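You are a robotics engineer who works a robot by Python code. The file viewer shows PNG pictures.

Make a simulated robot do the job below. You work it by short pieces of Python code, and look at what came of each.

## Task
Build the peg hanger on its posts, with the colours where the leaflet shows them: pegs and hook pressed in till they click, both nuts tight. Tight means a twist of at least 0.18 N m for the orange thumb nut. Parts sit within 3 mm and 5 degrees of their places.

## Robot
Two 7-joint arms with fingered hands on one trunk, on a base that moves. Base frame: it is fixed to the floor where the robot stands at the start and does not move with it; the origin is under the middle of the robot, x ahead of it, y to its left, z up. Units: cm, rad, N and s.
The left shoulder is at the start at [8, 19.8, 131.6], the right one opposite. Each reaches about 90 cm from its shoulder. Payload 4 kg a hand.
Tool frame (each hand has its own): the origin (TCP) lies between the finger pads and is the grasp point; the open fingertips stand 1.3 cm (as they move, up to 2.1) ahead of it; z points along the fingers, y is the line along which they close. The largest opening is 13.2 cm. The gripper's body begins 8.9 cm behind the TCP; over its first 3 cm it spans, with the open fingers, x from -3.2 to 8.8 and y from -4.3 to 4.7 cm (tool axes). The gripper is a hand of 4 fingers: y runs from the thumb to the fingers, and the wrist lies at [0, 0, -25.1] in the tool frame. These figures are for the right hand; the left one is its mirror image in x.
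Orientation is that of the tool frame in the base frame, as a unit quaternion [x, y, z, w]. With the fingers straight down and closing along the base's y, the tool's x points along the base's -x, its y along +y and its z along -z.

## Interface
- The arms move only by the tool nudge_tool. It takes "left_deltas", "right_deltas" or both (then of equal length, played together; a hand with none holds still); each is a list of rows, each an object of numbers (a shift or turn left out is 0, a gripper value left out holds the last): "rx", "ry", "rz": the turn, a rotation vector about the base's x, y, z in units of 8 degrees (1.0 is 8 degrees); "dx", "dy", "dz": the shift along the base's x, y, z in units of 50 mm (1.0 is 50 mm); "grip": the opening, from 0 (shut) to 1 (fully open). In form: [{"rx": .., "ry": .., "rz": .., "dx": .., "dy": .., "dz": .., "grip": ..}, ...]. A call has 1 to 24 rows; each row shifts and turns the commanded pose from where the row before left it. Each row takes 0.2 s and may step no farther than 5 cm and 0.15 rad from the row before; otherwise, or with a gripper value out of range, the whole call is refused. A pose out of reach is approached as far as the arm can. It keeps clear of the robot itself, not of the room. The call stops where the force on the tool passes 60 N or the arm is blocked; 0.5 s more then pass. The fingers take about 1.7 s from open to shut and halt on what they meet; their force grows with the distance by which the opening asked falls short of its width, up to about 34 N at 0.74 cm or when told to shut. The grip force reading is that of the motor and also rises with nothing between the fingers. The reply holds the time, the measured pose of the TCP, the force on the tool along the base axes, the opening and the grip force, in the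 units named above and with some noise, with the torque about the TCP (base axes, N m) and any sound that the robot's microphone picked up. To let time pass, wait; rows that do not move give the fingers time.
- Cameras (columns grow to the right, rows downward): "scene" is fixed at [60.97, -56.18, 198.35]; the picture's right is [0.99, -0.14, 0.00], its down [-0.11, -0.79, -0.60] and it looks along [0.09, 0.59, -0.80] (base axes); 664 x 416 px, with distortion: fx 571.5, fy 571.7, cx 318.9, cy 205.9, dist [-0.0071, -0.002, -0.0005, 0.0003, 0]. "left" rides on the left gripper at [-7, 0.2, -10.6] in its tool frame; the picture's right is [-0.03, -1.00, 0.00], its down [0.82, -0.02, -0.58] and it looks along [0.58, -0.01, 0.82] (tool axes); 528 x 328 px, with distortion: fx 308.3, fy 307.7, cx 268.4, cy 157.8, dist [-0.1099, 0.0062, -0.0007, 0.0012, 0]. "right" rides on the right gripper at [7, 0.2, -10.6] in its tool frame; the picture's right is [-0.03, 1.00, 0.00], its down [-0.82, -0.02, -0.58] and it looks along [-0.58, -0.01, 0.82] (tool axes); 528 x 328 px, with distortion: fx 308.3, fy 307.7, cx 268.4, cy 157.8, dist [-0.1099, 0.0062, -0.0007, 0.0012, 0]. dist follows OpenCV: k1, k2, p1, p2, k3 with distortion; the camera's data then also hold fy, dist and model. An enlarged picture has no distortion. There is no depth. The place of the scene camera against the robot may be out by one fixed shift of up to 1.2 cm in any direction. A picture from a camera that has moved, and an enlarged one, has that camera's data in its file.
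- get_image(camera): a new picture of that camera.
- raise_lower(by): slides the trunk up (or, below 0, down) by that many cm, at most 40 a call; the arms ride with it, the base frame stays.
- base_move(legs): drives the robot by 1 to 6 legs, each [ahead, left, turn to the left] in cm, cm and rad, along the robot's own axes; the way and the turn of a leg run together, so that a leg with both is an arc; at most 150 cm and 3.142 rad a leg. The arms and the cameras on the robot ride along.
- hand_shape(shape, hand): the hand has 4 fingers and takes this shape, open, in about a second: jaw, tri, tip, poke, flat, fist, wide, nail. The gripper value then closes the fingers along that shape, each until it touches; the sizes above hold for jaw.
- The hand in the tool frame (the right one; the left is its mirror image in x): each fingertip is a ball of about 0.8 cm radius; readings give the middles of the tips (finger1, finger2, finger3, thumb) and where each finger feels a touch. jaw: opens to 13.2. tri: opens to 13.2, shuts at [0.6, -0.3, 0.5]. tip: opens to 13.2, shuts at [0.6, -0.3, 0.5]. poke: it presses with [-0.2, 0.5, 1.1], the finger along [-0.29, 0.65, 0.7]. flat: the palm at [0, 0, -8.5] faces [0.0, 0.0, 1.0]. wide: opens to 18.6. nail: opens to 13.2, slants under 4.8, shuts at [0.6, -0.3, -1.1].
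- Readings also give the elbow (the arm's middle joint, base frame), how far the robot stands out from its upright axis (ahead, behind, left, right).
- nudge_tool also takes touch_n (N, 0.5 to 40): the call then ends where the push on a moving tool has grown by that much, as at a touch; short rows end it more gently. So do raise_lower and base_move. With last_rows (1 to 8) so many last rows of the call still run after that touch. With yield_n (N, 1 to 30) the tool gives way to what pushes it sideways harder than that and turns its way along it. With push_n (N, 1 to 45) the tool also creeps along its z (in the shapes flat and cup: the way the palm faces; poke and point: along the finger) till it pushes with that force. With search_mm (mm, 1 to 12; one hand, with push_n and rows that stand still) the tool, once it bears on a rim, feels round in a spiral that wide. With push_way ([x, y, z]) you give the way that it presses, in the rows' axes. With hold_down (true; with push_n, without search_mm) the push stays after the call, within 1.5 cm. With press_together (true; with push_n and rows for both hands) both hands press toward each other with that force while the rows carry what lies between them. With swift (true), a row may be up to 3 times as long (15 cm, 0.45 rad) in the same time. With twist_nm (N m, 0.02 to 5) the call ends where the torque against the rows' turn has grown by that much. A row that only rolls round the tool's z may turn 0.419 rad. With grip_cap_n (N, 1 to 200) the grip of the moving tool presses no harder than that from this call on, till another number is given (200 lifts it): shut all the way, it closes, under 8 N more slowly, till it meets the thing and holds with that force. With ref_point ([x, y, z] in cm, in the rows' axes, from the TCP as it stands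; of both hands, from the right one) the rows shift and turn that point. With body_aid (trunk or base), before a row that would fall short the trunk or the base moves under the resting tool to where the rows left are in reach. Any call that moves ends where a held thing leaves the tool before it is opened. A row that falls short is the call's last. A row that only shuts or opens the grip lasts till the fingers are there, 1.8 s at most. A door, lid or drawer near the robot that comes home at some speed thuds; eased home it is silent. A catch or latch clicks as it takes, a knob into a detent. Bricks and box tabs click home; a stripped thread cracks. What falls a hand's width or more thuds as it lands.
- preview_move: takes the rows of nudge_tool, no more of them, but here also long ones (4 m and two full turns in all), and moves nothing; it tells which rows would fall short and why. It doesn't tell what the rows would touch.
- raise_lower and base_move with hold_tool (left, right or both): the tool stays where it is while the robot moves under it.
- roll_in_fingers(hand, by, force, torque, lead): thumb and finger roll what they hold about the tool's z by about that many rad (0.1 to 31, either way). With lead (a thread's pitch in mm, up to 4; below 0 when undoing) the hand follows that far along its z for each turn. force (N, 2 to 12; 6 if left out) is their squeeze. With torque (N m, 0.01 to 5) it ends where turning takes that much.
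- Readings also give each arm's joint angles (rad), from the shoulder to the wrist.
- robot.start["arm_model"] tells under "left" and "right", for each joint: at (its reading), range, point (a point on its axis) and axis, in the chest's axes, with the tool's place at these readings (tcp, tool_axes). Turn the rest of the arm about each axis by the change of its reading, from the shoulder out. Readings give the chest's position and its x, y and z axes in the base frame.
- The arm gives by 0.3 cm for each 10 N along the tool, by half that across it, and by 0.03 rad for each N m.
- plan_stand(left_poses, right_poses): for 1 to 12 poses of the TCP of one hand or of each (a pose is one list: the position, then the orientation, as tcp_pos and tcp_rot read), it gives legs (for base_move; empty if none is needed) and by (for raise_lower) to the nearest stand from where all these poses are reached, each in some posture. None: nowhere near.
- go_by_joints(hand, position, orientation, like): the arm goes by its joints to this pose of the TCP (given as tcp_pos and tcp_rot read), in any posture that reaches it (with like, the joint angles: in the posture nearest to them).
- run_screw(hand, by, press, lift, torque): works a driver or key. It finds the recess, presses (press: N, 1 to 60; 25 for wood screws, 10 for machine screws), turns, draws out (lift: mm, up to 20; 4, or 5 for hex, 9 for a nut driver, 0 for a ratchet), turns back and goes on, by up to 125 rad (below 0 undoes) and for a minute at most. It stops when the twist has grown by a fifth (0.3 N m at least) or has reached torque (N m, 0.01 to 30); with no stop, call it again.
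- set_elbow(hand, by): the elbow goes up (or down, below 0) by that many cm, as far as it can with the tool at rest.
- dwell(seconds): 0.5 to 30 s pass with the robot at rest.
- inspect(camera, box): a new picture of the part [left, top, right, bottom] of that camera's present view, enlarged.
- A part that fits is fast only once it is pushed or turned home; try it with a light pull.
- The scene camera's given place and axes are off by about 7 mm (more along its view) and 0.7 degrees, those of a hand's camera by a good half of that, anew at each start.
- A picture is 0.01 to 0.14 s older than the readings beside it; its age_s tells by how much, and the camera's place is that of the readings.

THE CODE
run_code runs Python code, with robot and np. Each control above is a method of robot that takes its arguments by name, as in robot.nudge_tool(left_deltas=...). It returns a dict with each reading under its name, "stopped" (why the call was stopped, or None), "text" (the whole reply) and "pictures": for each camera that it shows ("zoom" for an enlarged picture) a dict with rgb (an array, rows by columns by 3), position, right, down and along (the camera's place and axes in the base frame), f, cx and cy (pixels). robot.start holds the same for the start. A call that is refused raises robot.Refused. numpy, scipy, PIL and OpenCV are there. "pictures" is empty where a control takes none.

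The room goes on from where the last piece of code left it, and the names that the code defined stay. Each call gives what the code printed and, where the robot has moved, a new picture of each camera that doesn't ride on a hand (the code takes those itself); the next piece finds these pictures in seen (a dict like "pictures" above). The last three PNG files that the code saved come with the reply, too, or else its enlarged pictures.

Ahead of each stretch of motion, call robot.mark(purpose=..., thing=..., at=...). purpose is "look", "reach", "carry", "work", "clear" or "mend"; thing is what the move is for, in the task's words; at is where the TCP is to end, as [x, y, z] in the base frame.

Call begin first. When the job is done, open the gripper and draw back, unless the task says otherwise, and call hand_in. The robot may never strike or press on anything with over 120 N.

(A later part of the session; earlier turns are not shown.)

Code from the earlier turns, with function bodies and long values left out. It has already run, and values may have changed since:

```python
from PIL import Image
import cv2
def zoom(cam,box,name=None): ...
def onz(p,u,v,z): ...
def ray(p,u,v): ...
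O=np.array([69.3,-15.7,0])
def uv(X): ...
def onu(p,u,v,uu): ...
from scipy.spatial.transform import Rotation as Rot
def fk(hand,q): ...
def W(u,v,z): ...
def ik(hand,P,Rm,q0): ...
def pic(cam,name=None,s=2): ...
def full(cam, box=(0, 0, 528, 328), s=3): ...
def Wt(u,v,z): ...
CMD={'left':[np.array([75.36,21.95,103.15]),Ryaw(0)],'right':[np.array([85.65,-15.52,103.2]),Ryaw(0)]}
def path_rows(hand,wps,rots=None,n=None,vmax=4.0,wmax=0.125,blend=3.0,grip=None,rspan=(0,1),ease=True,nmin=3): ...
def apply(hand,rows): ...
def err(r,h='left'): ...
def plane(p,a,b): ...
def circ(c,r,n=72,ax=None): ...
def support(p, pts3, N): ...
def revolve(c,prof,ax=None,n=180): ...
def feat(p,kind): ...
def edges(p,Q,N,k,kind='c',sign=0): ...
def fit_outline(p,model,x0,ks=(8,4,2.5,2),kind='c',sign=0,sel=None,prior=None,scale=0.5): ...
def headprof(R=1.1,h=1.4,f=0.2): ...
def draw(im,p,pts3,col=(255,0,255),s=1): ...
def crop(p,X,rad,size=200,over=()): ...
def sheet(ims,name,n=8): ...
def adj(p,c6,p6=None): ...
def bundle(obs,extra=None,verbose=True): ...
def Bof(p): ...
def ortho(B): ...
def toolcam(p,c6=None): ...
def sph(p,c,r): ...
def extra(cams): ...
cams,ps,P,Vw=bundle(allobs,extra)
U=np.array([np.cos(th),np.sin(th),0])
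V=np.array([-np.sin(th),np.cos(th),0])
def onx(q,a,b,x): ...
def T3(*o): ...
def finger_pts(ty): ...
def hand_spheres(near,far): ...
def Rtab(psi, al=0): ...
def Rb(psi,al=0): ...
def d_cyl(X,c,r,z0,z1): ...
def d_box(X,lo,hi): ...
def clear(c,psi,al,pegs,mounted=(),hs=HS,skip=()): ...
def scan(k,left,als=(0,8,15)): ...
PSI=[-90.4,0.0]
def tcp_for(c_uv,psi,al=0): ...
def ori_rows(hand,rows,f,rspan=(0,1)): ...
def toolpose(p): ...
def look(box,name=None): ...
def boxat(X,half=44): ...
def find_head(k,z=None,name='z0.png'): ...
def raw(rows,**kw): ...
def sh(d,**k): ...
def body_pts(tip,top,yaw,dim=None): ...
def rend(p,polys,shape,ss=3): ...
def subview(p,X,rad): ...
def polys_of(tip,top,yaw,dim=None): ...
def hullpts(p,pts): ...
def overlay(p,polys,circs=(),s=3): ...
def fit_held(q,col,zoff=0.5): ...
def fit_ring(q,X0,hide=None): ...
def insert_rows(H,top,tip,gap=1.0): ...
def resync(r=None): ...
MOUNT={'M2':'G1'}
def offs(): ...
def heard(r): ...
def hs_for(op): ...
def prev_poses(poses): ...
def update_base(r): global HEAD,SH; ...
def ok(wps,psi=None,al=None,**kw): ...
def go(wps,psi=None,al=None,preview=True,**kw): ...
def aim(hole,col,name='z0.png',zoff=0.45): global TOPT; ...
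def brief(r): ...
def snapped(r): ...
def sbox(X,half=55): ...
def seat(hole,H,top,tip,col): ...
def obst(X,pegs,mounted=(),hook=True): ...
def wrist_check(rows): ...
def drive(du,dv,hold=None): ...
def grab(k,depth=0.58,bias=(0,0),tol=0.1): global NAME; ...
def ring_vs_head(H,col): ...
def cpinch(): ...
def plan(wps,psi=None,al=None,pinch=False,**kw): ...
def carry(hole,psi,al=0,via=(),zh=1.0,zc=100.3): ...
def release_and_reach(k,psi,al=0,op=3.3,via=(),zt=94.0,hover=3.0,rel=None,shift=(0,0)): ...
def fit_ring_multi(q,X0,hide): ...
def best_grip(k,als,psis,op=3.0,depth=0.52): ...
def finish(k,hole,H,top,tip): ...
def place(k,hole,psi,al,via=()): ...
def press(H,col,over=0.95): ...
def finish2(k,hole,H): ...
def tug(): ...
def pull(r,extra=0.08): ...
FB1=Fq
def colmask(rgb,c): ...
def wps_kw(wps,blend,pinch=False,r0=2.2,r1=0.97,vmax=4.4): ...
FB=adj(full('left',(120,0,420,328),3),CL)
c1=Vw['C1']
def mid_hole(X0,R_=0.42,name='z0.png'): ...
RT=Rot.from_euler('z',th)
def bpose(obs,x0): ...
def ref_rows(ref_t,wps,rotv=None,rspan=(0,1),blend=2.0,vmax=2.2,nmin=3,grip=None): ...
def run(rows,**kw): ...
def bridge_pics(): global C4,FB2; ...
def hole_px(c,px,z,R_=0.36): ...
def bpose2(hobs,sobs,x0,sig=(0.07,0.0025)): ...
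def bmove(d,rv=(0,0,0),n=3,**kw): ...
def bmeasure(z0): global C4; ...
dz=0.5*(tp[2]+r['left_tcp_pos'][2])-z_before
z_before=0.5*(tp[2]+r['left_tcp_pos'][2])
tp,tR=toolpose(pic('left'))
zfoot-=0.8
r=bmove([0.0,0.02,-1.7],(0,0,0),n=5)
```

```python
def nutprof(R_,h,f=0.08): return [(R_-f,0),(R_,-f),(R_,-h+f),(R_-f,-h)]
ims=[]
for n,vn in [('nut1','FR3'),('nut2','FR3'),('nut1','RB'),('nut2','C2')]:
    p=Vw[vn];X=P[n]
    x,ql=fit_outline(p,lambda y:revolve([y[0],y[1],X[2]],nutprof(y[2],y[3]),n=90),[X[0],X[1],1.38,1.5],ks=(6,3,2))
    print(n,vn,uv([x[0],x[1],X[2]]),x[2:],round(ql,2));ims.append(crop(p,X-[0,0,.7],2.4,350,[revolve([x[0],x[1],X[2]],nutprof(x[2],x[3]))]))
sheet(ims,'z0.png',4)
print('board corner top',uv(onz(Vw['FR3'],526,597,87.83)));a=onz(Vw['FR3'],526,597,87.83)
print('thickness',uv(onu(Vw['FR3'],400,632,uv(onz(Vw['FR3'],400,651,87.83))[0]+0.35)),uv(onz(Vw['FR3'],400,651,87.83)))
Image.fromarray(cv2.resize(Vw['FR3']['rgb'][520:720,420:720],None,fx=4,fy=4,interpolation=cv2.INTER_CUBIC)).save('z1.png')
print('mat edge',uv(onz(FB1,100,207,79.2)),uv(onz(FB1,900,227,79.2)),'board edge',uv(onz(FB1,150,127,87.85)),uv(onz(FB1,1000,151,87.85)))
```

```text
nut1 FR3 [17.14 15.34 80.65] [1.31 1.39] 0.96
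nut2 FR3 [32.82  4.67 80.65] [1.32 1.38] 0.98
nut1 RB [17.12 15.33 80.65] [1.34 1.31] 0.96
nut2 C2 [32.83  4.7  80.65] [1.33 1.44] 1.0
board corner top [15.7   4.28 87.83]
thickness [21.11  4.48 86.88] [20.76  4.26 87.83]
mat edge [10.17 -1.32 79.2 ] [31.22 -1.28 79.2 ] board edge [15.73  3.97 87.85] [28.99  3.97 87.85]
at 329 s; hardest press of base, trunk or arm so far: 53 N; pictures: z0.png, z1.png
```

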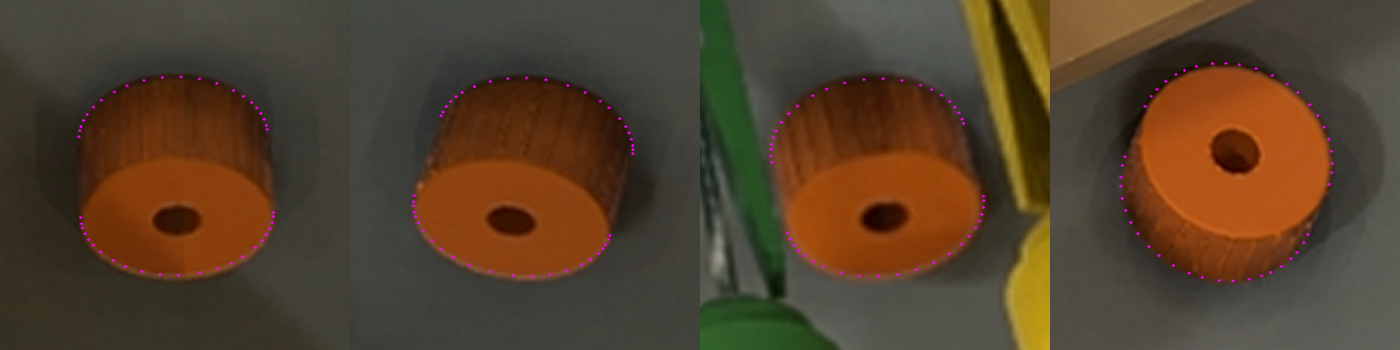

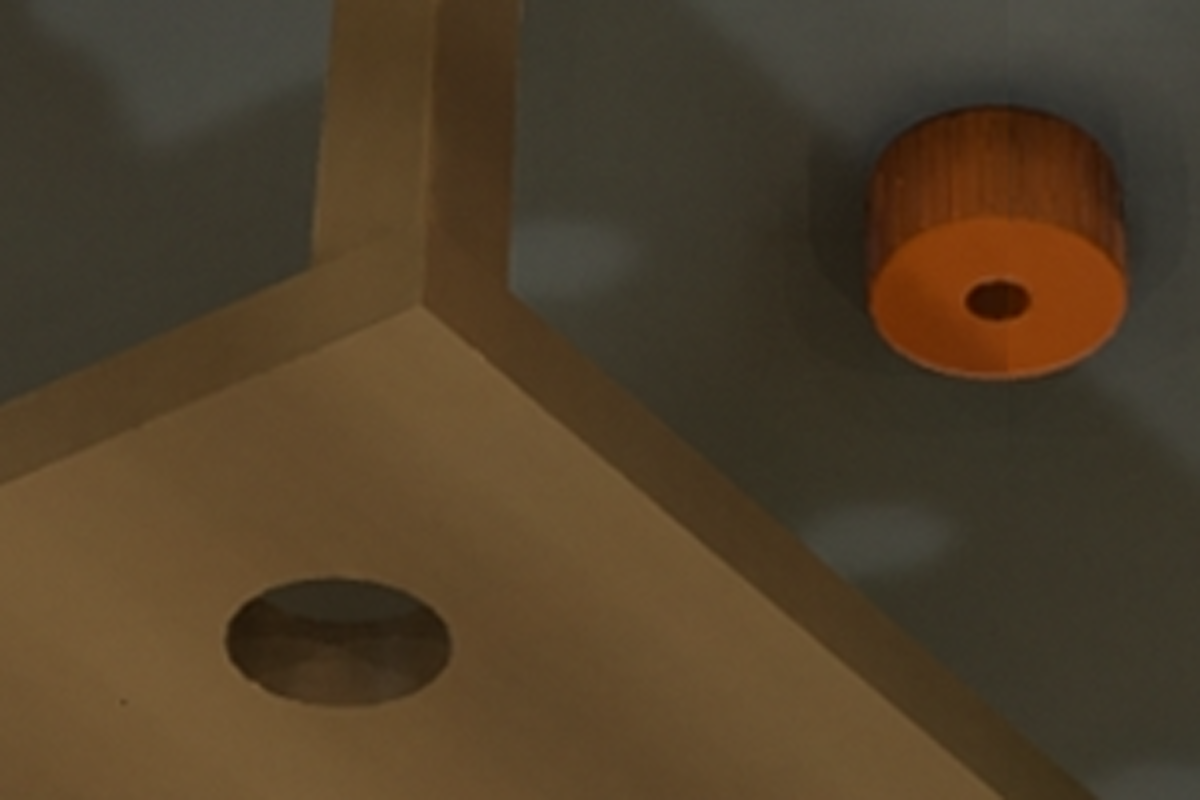

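```python
ZM=79.25;NUT={'n1':np.array([17.13,15.34,80.65]),'n2':np.array([32.82,4.67,80.65])}
PF=np.array([1.8,0,0.5])
BRP=np.array([[15.57,v_,z_] for v_,z_ in zip(np.arange(35,70.6,0.5),np.interp(np.arange(35,70.6,0.5),[35,39.8,49.7,55.7,65.6,70.6],[88.8,88.8,95.8,95.8,88.8,88.8]))])
def obst2(X,hook=True):
    D=obst(X,[],list(MOUNT),hook)
    D['board']=d_box(X,[15.7,4.2,87.25],[39.45,28.05,87.85]);D['mat']=d_box(X,[1.3,-1.8,70],[72,75,ZM])
    d=X[:,None,:]-BRP[None];d[...,0]=np.maximum(np.abs(d[...,0])-1.1,0);D['bridge']=np.linalg.norm(d,axis=2).min(1)-0.25
    return D
def hand_model(ty):
    S=[]
    for x in (-1.8,1.8):
        f=finger_pts(ty);f[4,2]=0.95;f[8,2]=1.15;f[9:,2]=1.05
        for s in (1,-1): S.append(np.c_[np.full(len(f),x),s*f[:,0],f[:,1],f[:,2]])
    pal=[[x,y,z,1.6] for x in (-1.7,1.7) for y in (-3,0,3) for z in (-10.4,-12.5,-15)]
    S.append(np.array(pal+[[-7.4,0,-11.3,1.9],[-5.5,0,-14,1.6],[4.2,0,-14.5,2],[0,0,-19,4.4],[0,0,-25.1,5.2]]));return np.vstack(S)
def clear2(tcp_uv,Rtb,ty,hook=True,n=3):
    hs=hand_model(ty);X=Rtb.apply(hs[:,:3])+tcp_uv;D=obst2(X,hook)
    return sorted((round(float((d-hs[:,3]).min()),2),k) for k,d in D.items())[:n]
for al in (-45,-50,-55,-60):
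    Rt_=Rtab(0,al);c=np.array([17.13,15.34,80.2]);print(al,clear2(c-Rt_.apply(PF),Rt_,2.6,n=4))
# fan
n0,p0=plane(FB,(357,712),(331,900));d=ray(c1,650,60);t=(p0-c1['position'])@n0/(d@n0);print('fan pole',uv(c1['position']+t*d))
def chest(Pw,Rw):
    Rh=Rot.from_euler('z',HEAD);return Rh.inv().apply(Pw-SH)+[7.72,19.67,0],(Rh.inv()*Rw).as_matrix()
q0=np.array([-0.3,-0.4,1.1,1.1,0.8,-2.2,2.5])
for al in (0,-15,-30,-45,-55):
    c=[9.5,17.2,80.2] if al>-55 else [17.13,15.34,80.2]
    Pw=Wt(*c)-Rb(0,al).apply(PF);q0,e=ik('left',*chest(Pw,Rb(0,al)),q0);print(al,q0,round(e,2),(fk('left',q0)[2][[2,3,5]]).round(0).tolist())
```

```text
-45 [(-0.66, 'board'), (0.15, 'mat'), (2.22, 'hook'), (3.8, 'legs')]
-50 [(-0.08, 'board'), (0.15, 'mat'), (1.97, 'hook'), (3.8, 'legs')]
-55 [(0.15, 'mat'), (0.22, 'board'), (1.92, 'hook'), (3.83, 'legs')]
-60 [(0.15, 'mat'), (0.66, 'board'), (2.06, 'hook'), (3.91, 'legs')]
fan pole [43.54 93.59 62.29]
0 [-0.28 -0.29  0.93  0.96  0.64 -1.96  2.79] 0.0 [[3.0, 21.0, -16.0], [16.0, 17.0, -27.0], [45.0, 9.0, -30.0]]
-15 [-0.39 -0.48  0.91  1.2   0.36 -1.72  2.79] 0.0 [[1.0, 23.0, -15.0], [10.0, 19.0, -29.0], [39.0, 7.0, -30.0]]
-30 [-0.53 -0.59  0.83  1.35  0.03 -1.48  2.89] 0.0 [[-0.0, 24.0, -14.0], [6.0, 21.0, -29.0], [33.0, 5.0, -32.0]]
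-45 [-0.65 -0.17 -0.21  2.   -0.24 -1.38  3.  ] 0.89 [[5.0, 21.0, -17.0], [3.0, 23.0, -33.0], [28.0, 5.0, -36.0]]
-55 [-0.57 -0.04 -0.21  1.78 -0.5  -1.15  3.  ] 0.77 [[7.0, 20.0, -17.0], [7.0, 20.0, -34.0], [32.0, 4.0, -39.0]]
at 329 s; hardest press of base, trunk or arm so far: 53 N; pictures: none, as the robot has not moved
```

```python
zt=CMD['left'][1].apply([0,0,1])
robot.mark(purpose='clear',thing='bridge',at=list(CMD['left'][0]-zt*6))
r=raw([dict(grip=4.2/13.2)],grip_cap_n=10);brief(r);print(r['left_fingertips'])
if r['left_finger_gap']>3.8:
    r=run(path_rows('left',[CMD['left'][0]-zt*6],vmax=2.0));brief(r)
    robot.mark(purpose='reach',thing='orange thumb nut',at=list(Wt(16.2,15.3,82)))
    r=drive(-32-uv(SH)[0],24-uv(SH)[1])
    zoom('scene',[225,95,355,225],'z0.png');pic('left','z1.png')
    q0=np.array(r['left_joint angles'])
    for psi,al,c in [(-60,-15,[8,28,93]),(-30,-35,[10,20,88]),(0,-60,[14.1,15.34,82]),(0,-60,[17.13,15.34,80.2]),(0,-60,[9.5,17.2,80.2]),(0,-30,[10.4,17.2,80.2]),(0,0,[7.7,17.2,80.2]),(-20,0,[8,20,94])]:
        Pw=Wt(*c)-Rb(psi,al).apply(PF);q0,e=ik('left',*chest(Pw,Rb(psi,al)),q0);print(al,q0,round(e,2),(fk('left',q0)[2][[2,3,5]]).round(0).tolist())
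```

```text
{'stopped': None, 'clock': 330.3, 'tcp_pos': [67.55, 39.21, 94.13], 'force': [0.5, -0.7, -0.6], 'ft_torque': [-0.02, 0.0, 0.01], 'finger_gap': 4.15, 'grasp_force': 0.0}
[[-1.8, 2.81, 0.56], [1.82, 2.89, 0.45], [1.79, -2.92, 0.5], [-1.87, -2.93, 0.57]]
{'stopped': None, 'clock': 331.8, 'tcp_pos': [69.25, 39.16, 100.0], 'force': [0.0, 0.0, -0.7], 'ft_torque': [0.03, -0.02, 0.0], 'finger_gap': 4.18, 'grasp_force': 0.1}
shoulder [-32.16  24.14 135.27] tcp [  5.4   38.01 100.02] None [] [0.572, -0.143, 1.684] [0.042, -0.389, 1.567]
-15 [ 0.51 -0.55  1.66  0.63  0.93 -2.03  1.02] 0.0 [[0.0, 15.0, -14.0], [15.0, 24.0, -19.0], [41.0, 39.0, -17.0]]
-35 [ 0.38 -0.87  1.51  0.94  0.73 -1.29  1.23] 0.0 [[-4.0, 15.0, -11.0], [8.0, 20.0, -22.0], [36.0, 31.0, -25.0]]
-60 [-0.04 -0.59  0.76  1.22 -0.56 -0.54  2.53] 0.0 [[-2.0, 20.0, -14.0], [5.0, 20.0, -30.0], [34.0, 19.0, -39.0]]
-60 [-0.   -0.45  0.7   1.1  -0.58 -0.48  2.51] 0.0 [[0.0, 20.0, -15.0], [8.0, 20.0, -30.0], [37.0, 20.0, -41.0]]
-60 [-0.03 -0.7   0.69  1.32 -0.66 -0.47  2.6 ] 0.0 [[-3.0, 20.0, -13.0], [1.0, 20.0, -30.0], [29.0, 19.0, -41.0]]
-30 [ 0.08 -0.55  0.98  1.13  0.22 -1.24  2.16] 0.0 [[-1.0, 19.0, -14.0], [9.0, 20.0, -28.0], [40.0, 22.0, -32.0]]
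0 [ 0.14 -0.19  1.05  0.68  0.59 -1.86  2.33] 0.0 [[5.0, 19.0, -16.0], [19.0, 21.0, -25.0], [50.0, 25.0, -29.0]]
0 [ 0.19 -0.31  1.43  0.7   0.85 -2.31  2.18] 0.0 [[3.0, 19.0, -16.0], [19.0, 22.0, -20.0], [49.0, 28.0, -16.0]]
at 334 s; hardest press of base, trunk or arm so far: 53 N; pictures: scene, z0.png, z1.png
```

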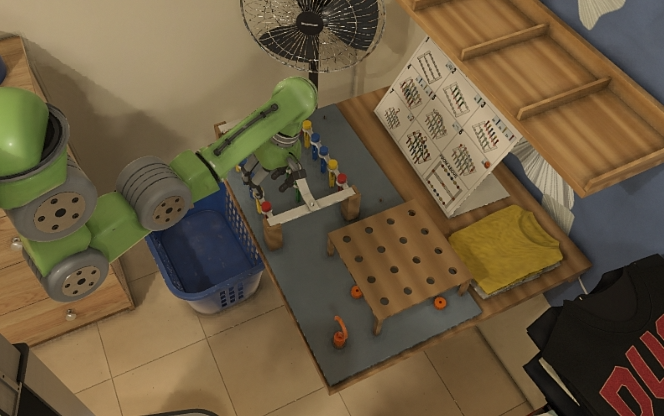

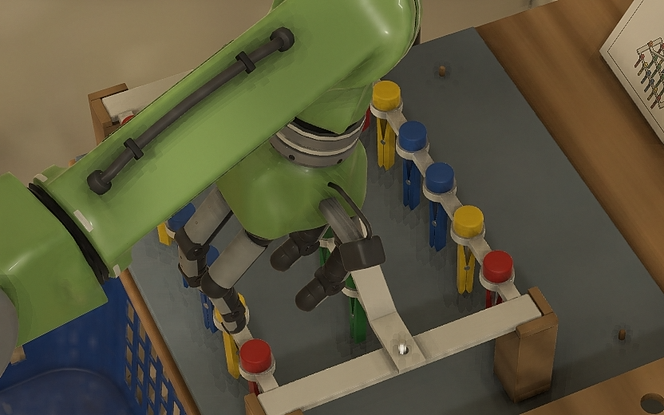

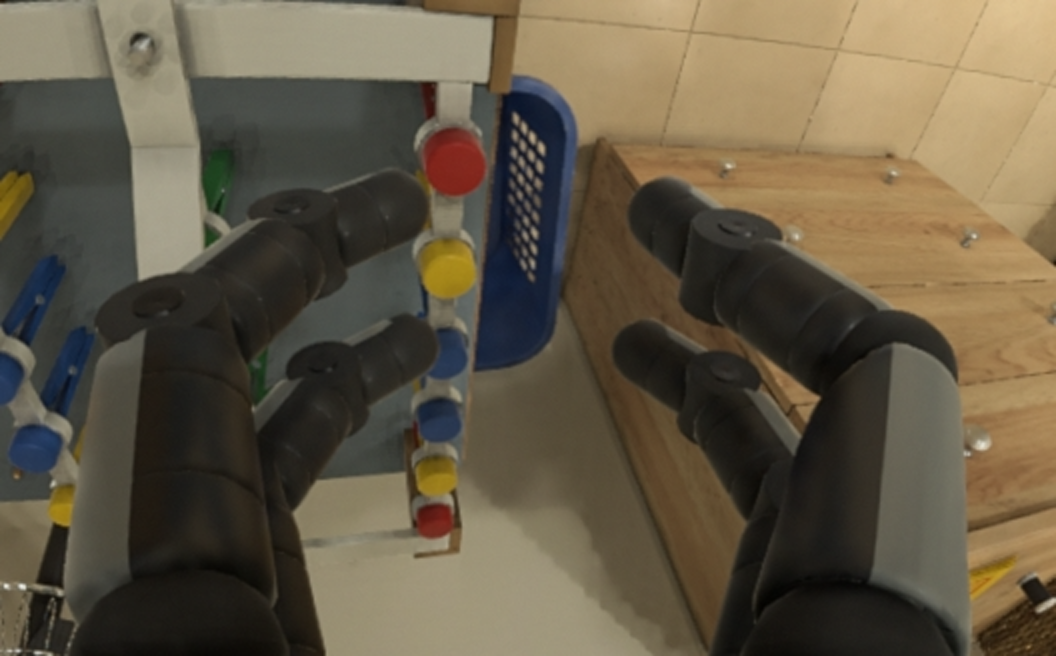

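```python
from scipy.interpolate import PchipInterpolator
def multi_rows(ref_t,poses,vmax=3.5,wmax=0.13,grip=None,nmin=3):
    """smooth rows through poses (uvz of the tool point ref_t, psi, al), from the commanded pose"""
    R0c=CMD['left'][1];off=(R0c*Rb(*PSI).inv()).as_rotvec()
    K=np.array([np.r_[uv(CMD['left'][0]+R0c.apply(ref_t)),PSI]]+[np.r_[c,psi,al] for c,psi,al in poses],float)
    seg=np.maximum(np.linalg.norm(np.diff(K[:,:3],axis=0),axis=1)/vmax,np.radians(np.linalg.norm(np.diff(K[:,3:],axis=0),axis=1))/wmax)+1e-3
    s=np.r_[0,np.cumsum(seg)];s/=s[-1];F=PchipInterpolator(s,K) if len(K)>2 else (lambda t:K[0]+(K[1]-K[0])*t)
    n=max(nmin,int(np.ceil(seg.sum())))
    while True:
        w=np.minimum(1,np.minimum((np.arange(n)+0.8)/2.2,(n-np.arange(n)-0.3)/2.7));tt=np.r_[0,np.cumsum(w)]/w.sum()
        Ps=[];Rs=[]
        for t in np.clip(tt,0,1):
            k=F(t);Rn=Rot.from_rotvec(off*max(0,1-t/s[1]))*Rb(k[3],k[4]);Rs.append(Rn);Ps.append(Wt(*k[:3])-Rn.apply(ref_t))
        dp=np.diff(Ps,axis=0);dr=np.array([(Rs[i+1]*Rs[i].inv()).as_rotvec() for i in range(n)])
        if np.linalg.norm(dp,axis=1).max()<=min(4.9,vmax*1.25) and np.linalg.norm(dr,axis=1).max()<=0.147: break
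        n+=1
    rows=[sh(a,rx=float(np.degrees(b[0])/8),ry=float(np.degrees(b[1])/8),rz=float(np.degrees(b[2])/8),**({} if grip is None else dict(grip=grip))) for a,b in zip(dp,dr)]
    return rows,Ps,Rs,list(K[-1,3:])
def audit(Ps,Rs,ty,q0,hook=True,every=1):
    worst={};arm=[]
    for p,Rr in list(zip(Ps,Rs))[::every]:
        for d,k in clear2(uv(p),RT.inv()*Rr,ty,hook,5): worst[k]=min(worst.get(k,99),d)
        q0,e=ik('left',*chest(p,Rr),q0);j3=fk('left',q0)[2][2];arm.append((round(q0[0],2),round(q0[1],2),round(j3[0],1),round(j3[1],1),round(q0[6],2),round(e,1)))
    print(sorted((v,k) for k,v in worst.items())[:5]);print([tuple(float(x) for x in a) for a in arm[::2]])
cdir=CMD['left'][1].apply([-1,0,0]);PSI[:]=[np.degrees(np.arctan2(cdir@V,cdir@U)),np.degrees(np.arcsin(-cdir[2]))];print(PSI)
zax=Rtab(0,-60).apply([0,0,1]);n1=NUT['n1']-[0,0,0.45]
rows,Ps,Rs,ps_=multi_rows(PF,[([10,20,95],-35,-3),([9.8,17,84],0,-28),(n1-3.2*zax,0,-60)],grip=3.8/13.2);print(len(rows))
audit(Ps,Rs,2.7,np.array(r['left_joint angles']));print(robot.preview_move(left_deltas=rows[:24])['text'])
```

```text
[np.float64(-85.08042287272465), np.float64(6.096377375220111)]
20
[(0.85, 'board'), (1.21, 'hook'), (1.75, 'mat'), (4.9, 'legs'), (8.27, 'mN6')]
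[(0.56, -0.14, 5.8, 18.4, 0.89, 0.0), (0.47, -0.14, 5.6, 18.6, 1.13, 0.0), (0.33, -0.13, 5.7, 19.0, 1.42, 0.0), (0.25, -0.17, 5.0, 19.0, 1.63, 0.0), (0.2, -0.3, 2.9, 18.7, 1.77, 0.0), (0.19, -0.44, 0.8, 18.4, 1.92, 0.0), (0.15, -0.61, -1.8, 18.2, 2.06, 0.0), (0.09, -0.75, -3.6, 18.7, 2.16, 0.0), (0.03, -0.82, -4.5, 19.3, 2.19, 0.0), (-0.02, -0.75, -3.7, 19.9, 2.39, 0.0), (-0.04, -0.67, -2.6, 20.0, 2.6, 0.0)]
every row is in reach
left fingertips at the last pose, as now bent (base frame): [[79.3, 6.8, 84.9], [77.6, 6.3, 81.8], [79.3, 0.7, 81.8], [81.1, 1.3, 85.0]]
at 334 s; hardest press of base, trunk or arm so far: 53 N; pictures: scene
```

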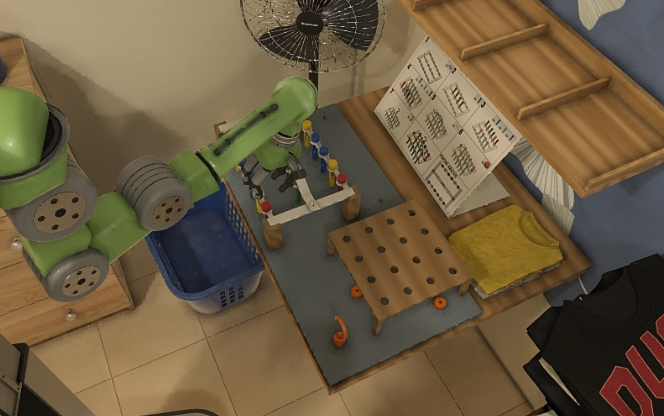

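```python
r=drive(-5,3)
rows,Ps,Rs,ps_=multi_rows(PF,[([9.5,20,95],-35,-3),([9.6,17,84],0,-28),(n1-3.2*zax,0,-60)],grip=3.8/13.2);print(len(rows))
audit(Ps,Rs,2.7,np.array(r['left_joint angles']));t=robot.preview_move(left_deltas=rows)['text'];print(t)
def run2(rows,ps_=None,**kw):
    t=robot.preview_move(left_deltas=rows)['text'].split('\n')[0]
    if 'every row' not in t: raise RuntimeError(t)
    r=raw(rows,**kw)
    if ps_ is not None: PSI[:]=ps_
    if heard(r) or 'leant' in r['text']: print([l for l in r['text'].split('\n') if 'leant' in l or 'heard' in l])
    if r['stopped']:
        print('STOP',r['stopped']);tp,tR=toolpose(pic('left'));CMD['left']=[0.5*(tp+np.array(r['left_tcp_pos'])),tR]
    return r
```

```text
shoulder [-37.3   26.64 135.25] tcp [  0.17  41.4  100.08] None [] [0.572, -0.141, 1.682] [0.042, -0.387, 1.566]
21
[(0.85, 'board'), (1.21, 'hook'), (1.75, 'mat'), (4.9, 'legs'), (7.94, 'mN6')]
[(0.59, -0.13, 5.9, 18.5, 0.86, 0.0), (0.48, -0.08, 6.5, 19.0, 1.07, 0.0), (0.33, 0.03, 8.2, 19.8, 1.36, 0.0), (0.23, 0.09, 9.2, 20.0, 1.57, 0.0), (0.17, 0.05, 8.5, 19.8, 1.73, 0.0), (0.15, -0.07, 6.5, 19.5, 1.87, 0.0), (0.13, -0.25, 3.7, 19.1, 2.03, 0.0), (0.08, -0.42, 1.0, 19.1, 2.17, 0.0), (0.03, -0.54, -0.9, 19.5, 2.21, 0.0), (-0.02, -0.57, -1.3, 19.8, 2.3, 0.0), (-0.05, -0.48, 0.1, 20.1, 2.56, 0.0)]
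every row is in reach
left fingertips at the last pose, as now bent (base frame): [[79.5, 6.6, 84.9], [77.7, 6.0, 81.8], [79.5, 0.5, 81.8], [81.3, 1.0, 85.0]]
at 335 s; hardest press of base, trunk or arm so far: 53 N; pictures: scene
```

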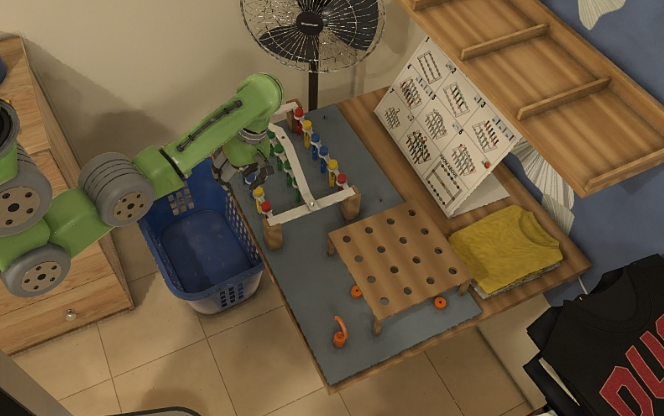

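```python
import inspect
p=pic('scene','scene_now.png'); p=pic('left','left_now.png')
```

```text
at 335 s; hardest press of base, trunk or arm so far: 53 N; pictures: scene_now.png, left_now.png
```

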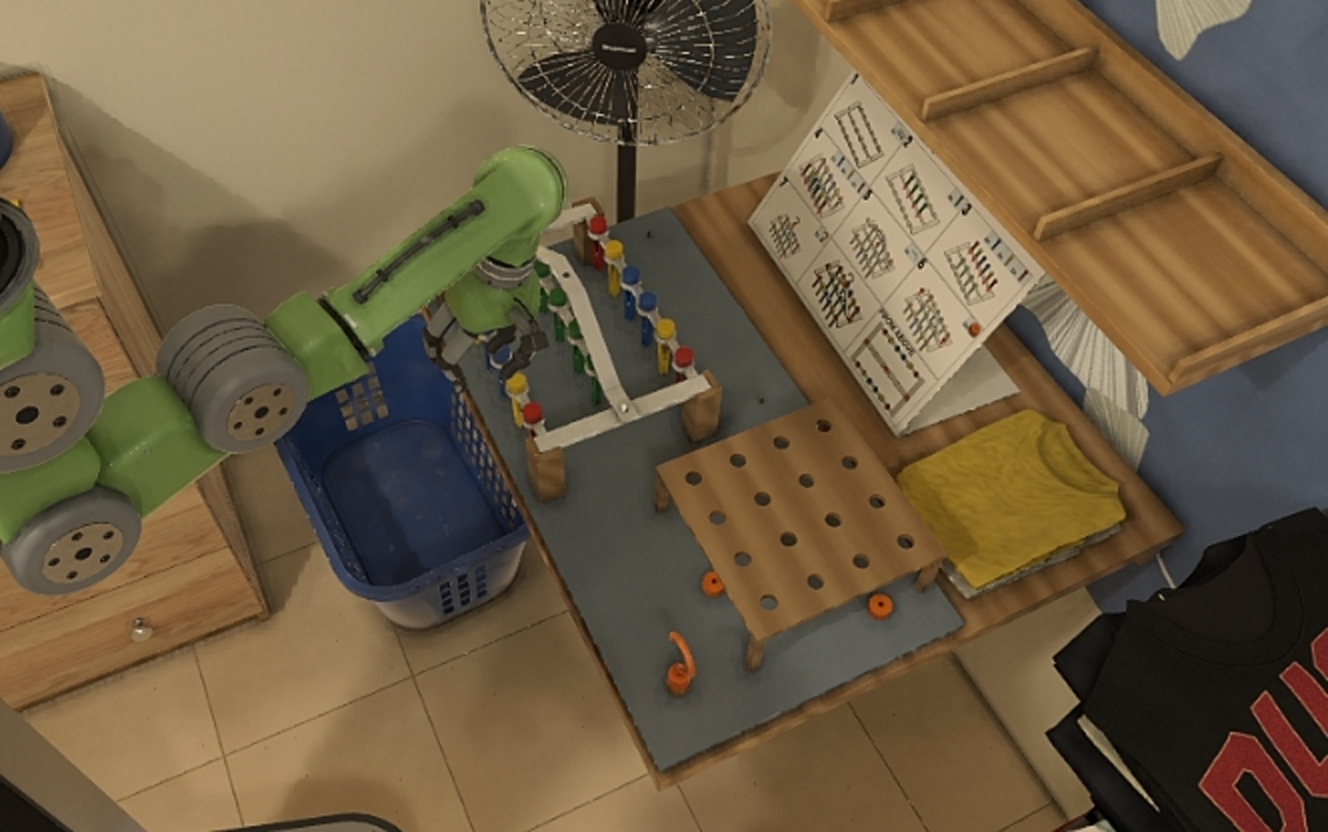

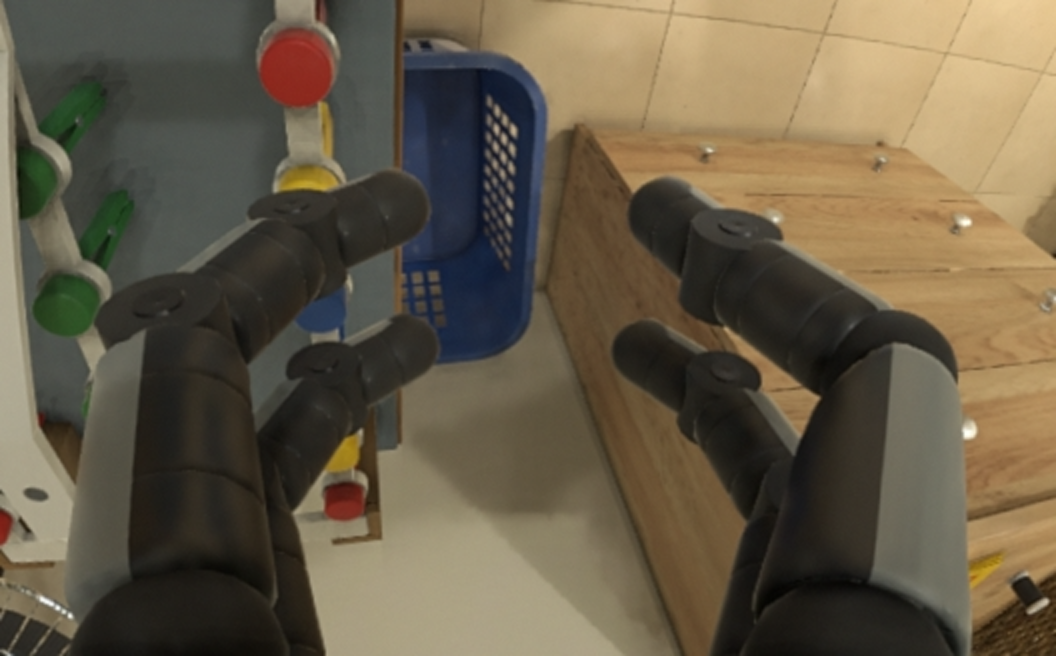

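```python
print(uv(CMD['left'][0]),PSI,[np.round(uv(p),1).tolist() for p in Ps[::3]],uv(Ps[-1]))
robot.mark(purpose='reach',thing='orange thumb nut',at=[float(x) for x in Ps[-1]+3.2*RT.apply(zax)])
r=run2(rows,ps_);brief(r);print(r['left_joint angles'],err(r))
p=pic('left','left_now.png')
print(r['text'])
```

```text
[ 0.17 41.32 99.96] [np.float64(-85.08042287272465), np.float64(6.096377375220111)] [[0.2, 41.3, 100.0], [4.5, 32.6, 99.5], [9.1, 23.4, 97.7], [11.0, 18.9, 95.4], [11.1, 17.8, 90.2], [11.0, 17.1, 85.4], [12.6, 15.9, 83.9], [14.8, 15.3, 83.6]] [14.83 15.34 83.61]
{'stopped': None, 'clock': 340.6, 'tcp_pos': [78.87, 3.49, 83.61], 'force': [0.0, -0.4, -0.2], 'ft_torque': [0.03, 0.0, -0.02], 'finger_gap': 3.86, 'grasp_force': 0.1}
[-0.068, -0.475, 1.004, 0.785, -0.707, -0.506, 2.684] (array([0.14, 0.05, 0.  ]), array([-0.31,  0.33,  0.13]))
clock: 340.6
left_tcp_pos: [78.87, 3.49, 83.61]
left_tcp_rot: [-0.136, 0.857, 0.076, 0.491]
left_force: [0.0, -0.4, -0.2]
left_ft_torque: [0.03, 0.0, -0.02]
left_finger_gap: 3.86
left_grasp_force: 0.1
left_shape: tip
left_fingertips: [[-1.86, 2.66, 0.54], [1.75, 2.56, 0.56], [1.84, -2.72, 0.49], [-1.91, -2.68, 0.49]]
left_joint angles: [-0.068, -0.475, 1.004, 0.785, -0.707, -0.506, 2.684]
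left_elbow: [29.65, -1.74, 107.53]
right_tcp_pos: [66.0, -42.17, 100.62]
right_tcp_rot: [-0.61, 0.792, 0.0, 0.001]
right_force: [-0.3, -0.8, -0.4]
right_ft_torque: [0.03, 0.0, 0.0]
right_finger_gap: 13.17
right_grasp_force: 0.0
right_shape: jaw
right_fingertips: [[1.79, 7.38, 0.56], [-1.78, 7.42, 0.49], [-1.82, -7.38, 0.48], [1.76, -7.36, 0.41]]
right_joint angles: [0.042, -0.389, 1.567, 0.815, 2.044, 2.641, -0.873]
right_elbow: [36.69, -41.01, 116.53]
left joints allow a turn about the tool's z of: [6.283, -0.349]
trunk travel left (down, up): [-77.0, 7.0]
robot x, y, heading: [17.91, -21.49, 0.006]
stands out: [64.7, 27.5, 29.5, 30.8]
chest position: [18.16, -21.12, 135.21]
chest axes: [[1.0, 0.0062, -0.0017], [-0.0062, 1.0, 0.0001], [0.0017, 0.0, 1.0]]
hardest press of base, trunk or arm so far: 53 N
stops so far: 1
at 341 s; hardest press of base, trunk or arm so far: 53 N; pictures: scene, left_now.png
```

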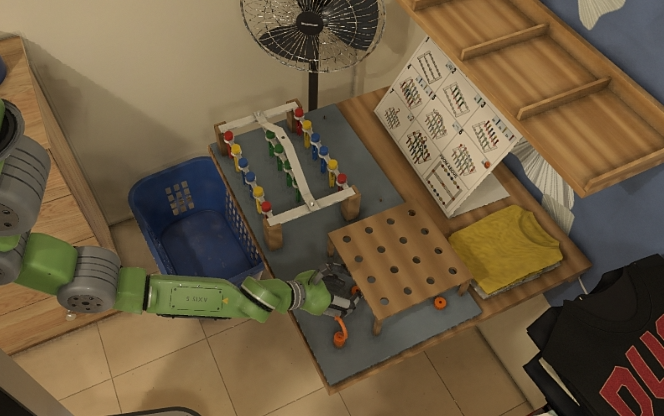

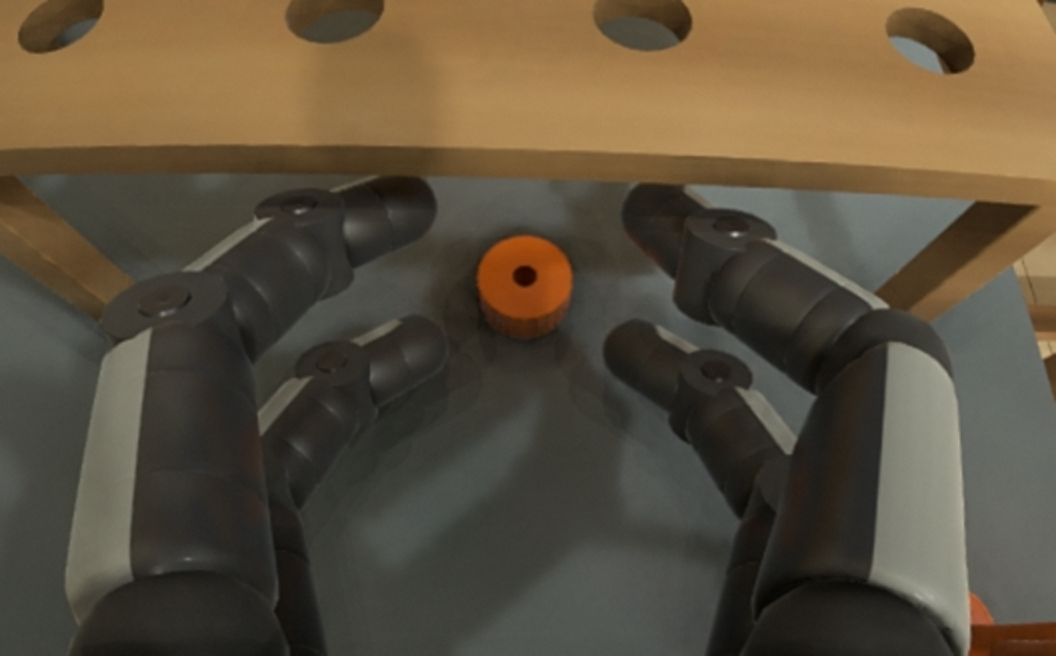

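```python
Xn=Wt(17.13,15.34,80.65)
q=look(boxat(Xn,44),'nutz.png')
def nutfit(q,X0,R_=1.3,h=1.4,freeR=True):
    if freeR:
        m=lambda x:revolve([x[0],x[1],X0[2]],nutprof(x[2],h))
        x,g=fit_outline(q,m,[X0[0],X0[1],R_],ks=(30,14,8,4,2.5))
    else:
        m=lambda x:revolve([x[0],x[1],x[2]],nutprof(R_,h))
        x,g=fit_outline(q,m,list(X0),ks=(30,14,8,4,2.5))
    return x,g,m(x)
x,g,M=nutfit(q,Xn);print(uv([x[0],x[1],80.65]),x[2],g)
x2,g2,M2=nutfit(q,Xn,freeR=False);print(uv(x2),g2)
print('tool',uv(q['tp']),'PF',uv(q['tp']+q['tR'].apply(PF)))
sheet([crop(q,Xn-[0,0,0.7],2.2,500,[M]),crop(q,Xn-[0,0,0.7],2.2,500,[M2])],'fit.png')
```

```text
[17.05 15.29 80.65] 1.3142212383326413 0.6111111111111112
[16.97 15.29 80.81] 0.6333333333333333
tool [14.9  15.22 83.62] PF [14.43 15.22 81.81]
at 341 s; hardest press of base, trunk or arm so far: 53 N; pictures: nutz.png, fit.png
```

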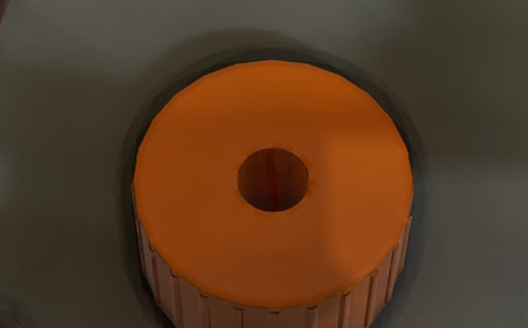

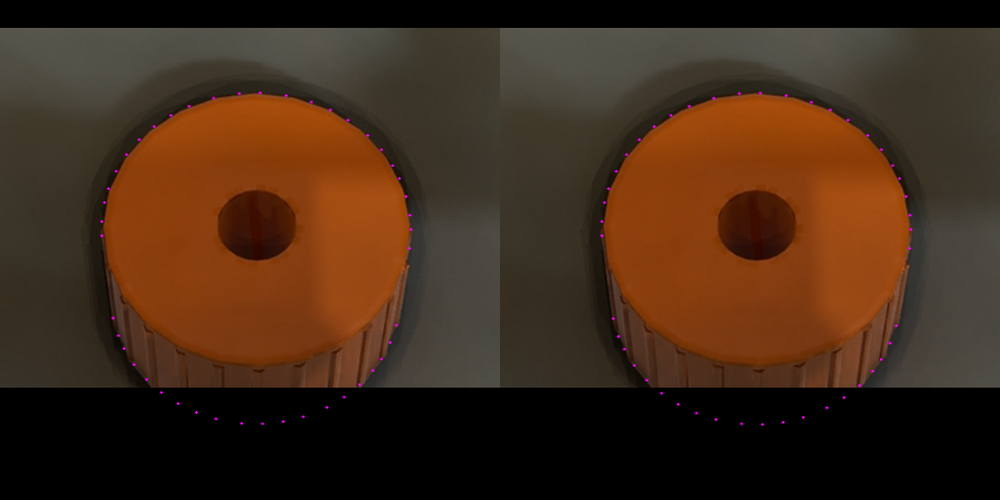

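```python
tgt=Wt(17.05,15.29,80.25);d=tgt-(q['tp']+q['tR'].apply(PF));print(uv(O+d))
P1=CMD['left'][0]+d
print(clear2(uv(q['tp']+d),RT.inv()*q['tR'],2.7,True,6));print(clear2(uv(q['tp']+d),RT.inv()*q['tR'],2.0,True,6))
# the way out, for a check before gripping
keep=[CMD['left'][0].copy(),CMD['left'][1]];CMD['left'][0]=P1.copy()
rows2,Ps2,Rs2,ps2=multi_rows(PF,[((14.5,15.7,80.5),0,-60),((11.3,17.0,80.5),0,-52),((10.6,17.3,80.25),0,-48)],vmax=2.0)
audit(Ps2,Rs2,2.0,np.array(r['left_joint angles']));print(len(rows2))
CMD['left']=keep
```

```text
[ 2.62  0.07 -1.56]
[(0.2, 'mat'), (0.63, 'board'), (1.97, 'hook'), (3.84, 'legs'), (13.62, 'bridge'), (13.89, 'posts')]
[(0.2, 'mat'), (0.61, 'board'), (1.97, 'hook'), (4.03, 'legs'), (13.83, 'bridge'), (14.12, 'posts')]
[(0.19, 'mat'), (0.71, 'board'), (2.13, 'hook'), (4.17, 'legs'), (11.09, 'posts')]
[(-0.02, -0.32, 2.4, 19.8, 2.69, 0.0), (-0.04, -0.44, 0.6, 20.0, 2.7, 0.0), (-0.01, -0.62, -2.0, 19.7, 2.37, 0.0)]
5
at 341 s; hardest press of base, trunk or arm so far: 53 N; pictures: none, as the robot has not moved
```

```python
keep=[CMD['left'][0].copy(),CMD['left'][1]];CMD['left'][0]=P1.copy()
for un,vn in [(11.5,17.0),(10.8,17.3)]:
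    rows2,Ps2,Rs2,ps2=multi_rows(PF,[((un,vn,80.25),0,-60),((un,vn,80.5),0,-30),((un-1.8,vn,80.25),0,0),((un-1.8,vn,90),0,0),((15.58-1.8,36.2,94),0,0)],vmax=2.0)
    print(len(rows2));audit(Ps2,Rs2,2.7,np.array(r['left_joint angles']))
    print(clear2(np.array([un,vn,80.75]),Rtab(0,0),2.7,True,4),clear2(np.array([un,vn,80.75]),Rtab(-15,0),2.7,True,4),clear2(np.array([un,vn,80.75]),Rtab(15,0),2.7,True,4))
CMD['left']=keep
```

```text
34
[(0.19, 'mat'), (0.73, 'board'), (2.13, 'hook'), (3.22, 'studs'), (3.77, 'bridge')]
[(-0.02, -0.32, 2.4, 19.8, 2.69, 0.0), (-0.03, -0.44, 0.6, 19.9, 2.69, 0.0), (-0.03, -0.56, -1.1, 20.0, 2.7, 0.0), (-0.02, -0.59, -1.6, 19.8, 2.5, 0.0), (0.03, -0.52, -0.6, 19.5, 2.21, 0.0), (0.06, -0.31, 2.6, 19.4, 2.17, 0.0), (0.09, -0.01, 7.6, 19.7, 2.2, 0.0), (0.11, 0.23, 11.6, 20.1, 2.23, 0.0), (0.11, 0.22, 11.4, 20.1, 2.24, 0.0), (0.11, 0.17, 10.6, 20.0, 2.29, 0.0), (0.11, 0.14, 10.1, 19.9, 2.34, 0.0), (0.12, 0.14, 10.1, 20.0, 2.35, 0.0), (0.15, 0.14, 10.1, 20.0, 2.33, 0.0), (0.2, 0.15, 10.3, 20.2, 2.29, 0.0), (0.27, 0.18, 10.7, 20.5, 2.23, 0.0), (0.35, 0.24, 11.5, 21.1, 2.15, 0.0), (0.44, 0.33, 12.6, 22.0, 2.06, 0.0), (0.48, 0.38, 13.3, 22.6, 2.02, 0.0)]
[(0.2, 'mat'), (1.35, 'board'), (2.74, 'hook'), (4.13, 'legs')] [(0.2, 'mat'), (0.33, 'board'), (2.98, 'hook'), (4.33, 'legs')] [(0.2, 'mat'), (0.33, 'board'), (3.25, 'hook'), (4.62, 'legs')]
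35
[(0.19, 'mat'), (0.73, 'board'), (2.13, 'hook'), (3.21, 'studs'), (3.77, 'bridge')]
[(-0.02, -0.32, 2.4, 19.8, 2.69, 0.0), (-0.03, -0.44, 0.6, 19.9, 2.69, 0.0), (-0.03, -0.57, -1.4, 20.0, 2.7, 0.0), (-0.02, -0.61, -1.9, 19.9, 2.6, 0.0), (0.01, -0.6, -1.7, 19.5, 2.26, 0.0), (0.06, -0.42, 0.9, 19.3, 2.17, 0.0), (0.09, -0.16, 5.1, 19.4, 2.18, 0.0), (0.11, 0.13, 9.9, 19.9, 2.22, 0.0), (0.11, 0.18, 10.8, 20.0, 2.23, 0.0), (0.11, 0.14, 10.0, 19.9, 2.27, 0.0), (0.11, 0.1, 9.5, 19.9, 2.32, 0.0), (0.11, 0.1, 9.4, 19.9, 2.35, 0.0), (0.14, 0.1, 9.4, 19.9, 2.34, 0.0), (0.18, 0.11, 9.6, 20.0, 2.31, 0.0), (0.24, 0.14, 10.0, 20.2, 2.26, 0.0), (0.32, 0.19, 10.8, 20.7, 2.19, 0.0), (0.4, 0.27, 11.9, 21.4, 2.11, 0.0), (0.47, 0.36, 13.1, 22.4, 2.03, 0.0)]
[(0.2, 'mat'), (2.05, 'board'), (2.77, 'hook'), (4.22, 'legs')] [(0.2, 'mat'), (1.03, 'board'), (3.24, 'hook'), (4.23, 'legs')] [(0.2, 'mat'), (1.03, 'board'), (3.05, 'hook'), (4.88, 'legs')]
at 341 s; hardest press of base, trunk or arm so far: 53 N; pictures: none, as the robot has not moved
```

```python
rows=path_rows('left',[P1],vmax=1.2,grip=3.6/13.2)
r=run2(rows);brief(r)
r=raw([{'grip':0.0},{'dx':0},{'dx':0}],grip_cap_n=9);brief(r);print(r['left_fingertips'],[l for l in r['text'].split('\n') if 'touch' in l])
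p=pic('left','left_now.png')
```

```text
{'stopped': None, 'clock': 342.1, 'tcp_pos': [81.51, 4.2, 82.08], 'force': [0.7, -0.1, 0.3], 'ft_torque': [-0.01, -0.01, -0.01], 'finger_gap': 3.58, 'grasp_force': 0.0}
{'stopped': None, 'clock': 347.6, 'tcp_pos': [81.52, 4.19, 82.08], 'force': [0.3, 0.6, -0.2], 'ft_torque': [-0.02, 0.01, 0.0], 'finger_gap': 0.61, 'grasp_force': 8.7}
[[-1.84, 0.43, 0.51], [1.85, 1.83, 0.36], [1.78, -1.74, 0.4], [-1.86, -0.55, 0.47]] ['left_touch: [-, [1.81, 1.19, 0.44], [1.92, -1.19, 0.42], -]']
at 348 s; hardest press of base, trunk or arm so far: 53 N; pictures: scene, left_now.png
```

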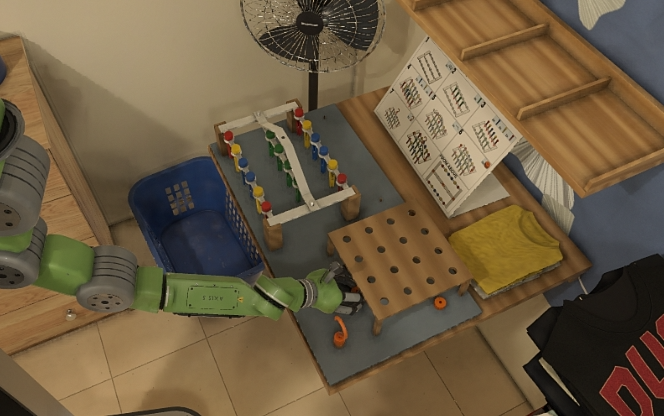

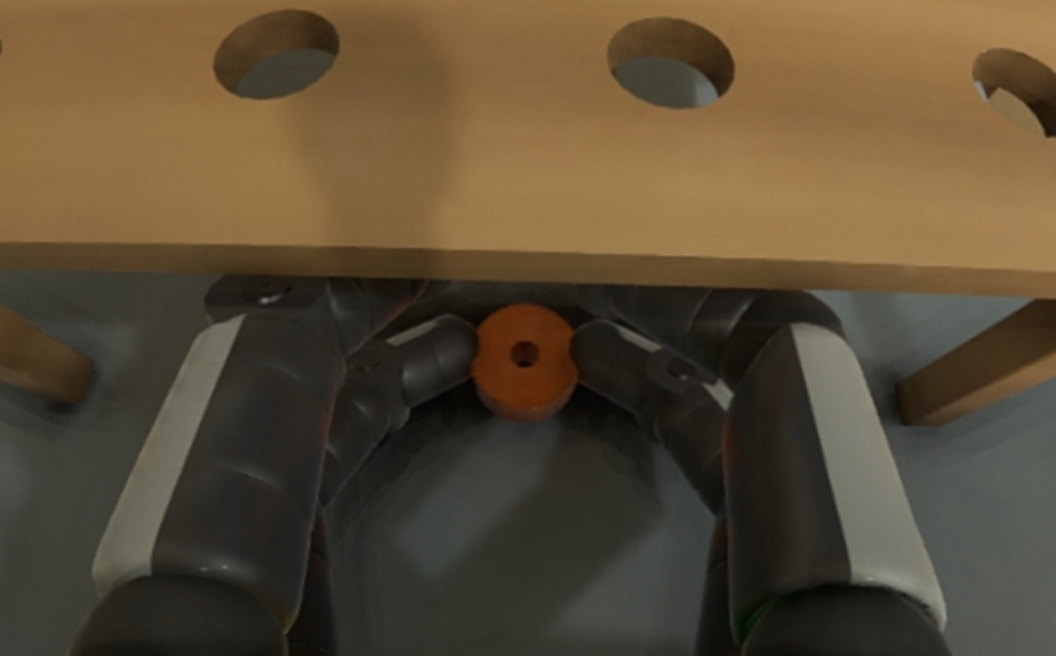

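```python
c0=uv(CMD['left'][0]+CMD['left'][1].apply(PF));print(c0)
rows,Ps,Rs,ps_=multi_rows(PF,[((15.3,15.6,c0[2]+0.25),0,-60),((12.2,16.7,c0[2]+0.25),0,-60),((11.2,17.1,c0[2]),0,-60)],vmax=1.5)
audit(Ps,Rs,1.8,np.array(r['left_joint angles']));print(len(rows))
robot.mark(purpose='carry',thing='orange thumb nut',at=[float(x) for x in Ps[-1]])
r=run2(rows,ps_);brief(r);print(r['left_fingertips'],r['left_joint angles'],r['left_elbow'])
q=look(boxat(Wt(11.2,17.1,80.2),56),'nutz.png')
```

```text
[16.98 15.41 80.24]
[(0.19, 'mat'), (0.71, 'board'), (2.13, 'hook'), (4.23, 'legs'), (11.35, 'posts')]
[(-0.02, -0.32, 2.5, 19.8, 2.68, 0.0), (-0.04, -0.4, 1.2, 19.9, 2.69, 0.0), (-0.04, -0.53, -0.7, 20.0, 2.69, 0.0), (-0.03, -0.57, -1.3, 20.0, 2.7, 0.0)]
6
{'stopped': None, 'clock': 349.1, 'tcp_pos': [75.58, 4.18, 82.03], 'force': [-0.8, 0.2, 0.6], 'ft_torque': [0.01, 0.0, 0.0], 'finger_gap': 0.61, 'grasp_force': 8.8}
[[-1.84, 0.43, 0.51], [1.85, 1.83, 0.36], [1.78, -1.74, 0.4], [-1.86, -0.55, 0.47]] [-0.049, -0.559, 0.965, 0.86, -0.778, -0.454, 2.728] [26.81, -1.24, 107.92]
at 349 s; hardest press of base, trunk or arm so far: 53 N; pictures: scene, nutz.png
```

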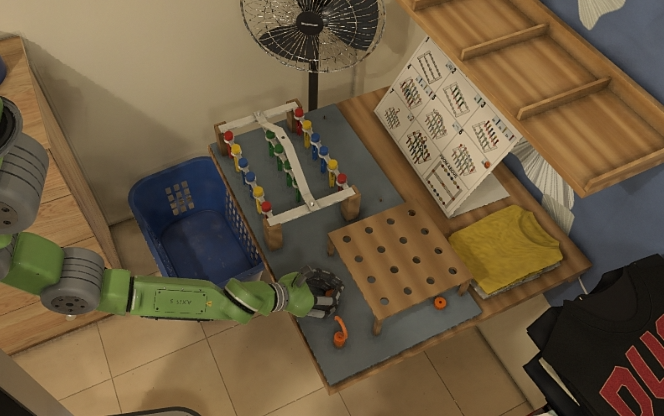

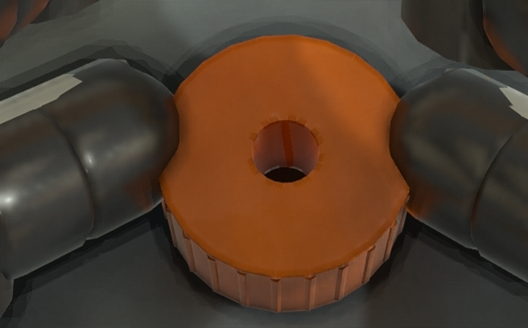

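```python
Xn=Wt(11.2,17.1,80.65)
def holefit(q,X0,R_=0.3):
    m=lambda x:circ(np.array([x[0],x[1],X0[2]]),x[2],180)
    x,g=fit_outline(q,m,[X0[0],X0[1],R_],ks=(14,8,4,2.5));return x,g,m(x)
c=onz(q,[286,150],80.65) if True else None
print(uv(c),'PF',uv(q['tp']+q['tR'].apply(PF)),'cmd',uv(CMD['left'][0]+CMD['left'][1].apply(PF)))
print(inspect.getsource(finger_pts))
for ty in (1.0,1.8,2.2):
  for z in (90.5,90.9):
    print(ty,z,[ (ps,clear2(np.array([15.58,36.21,z]),Rtab(ps,0),ty,True,2)) for ps in (0,-20,-45,-70,-90)])
```

```text
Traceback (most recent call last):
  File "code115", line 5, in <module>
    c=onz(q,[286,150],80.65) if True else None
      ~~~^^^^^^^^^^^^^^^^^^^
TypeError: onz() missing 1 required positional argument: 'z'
at 349 s; hardest press of base, trunk or arm so far: 53 N; pictures: none, as the robot has not moved
```

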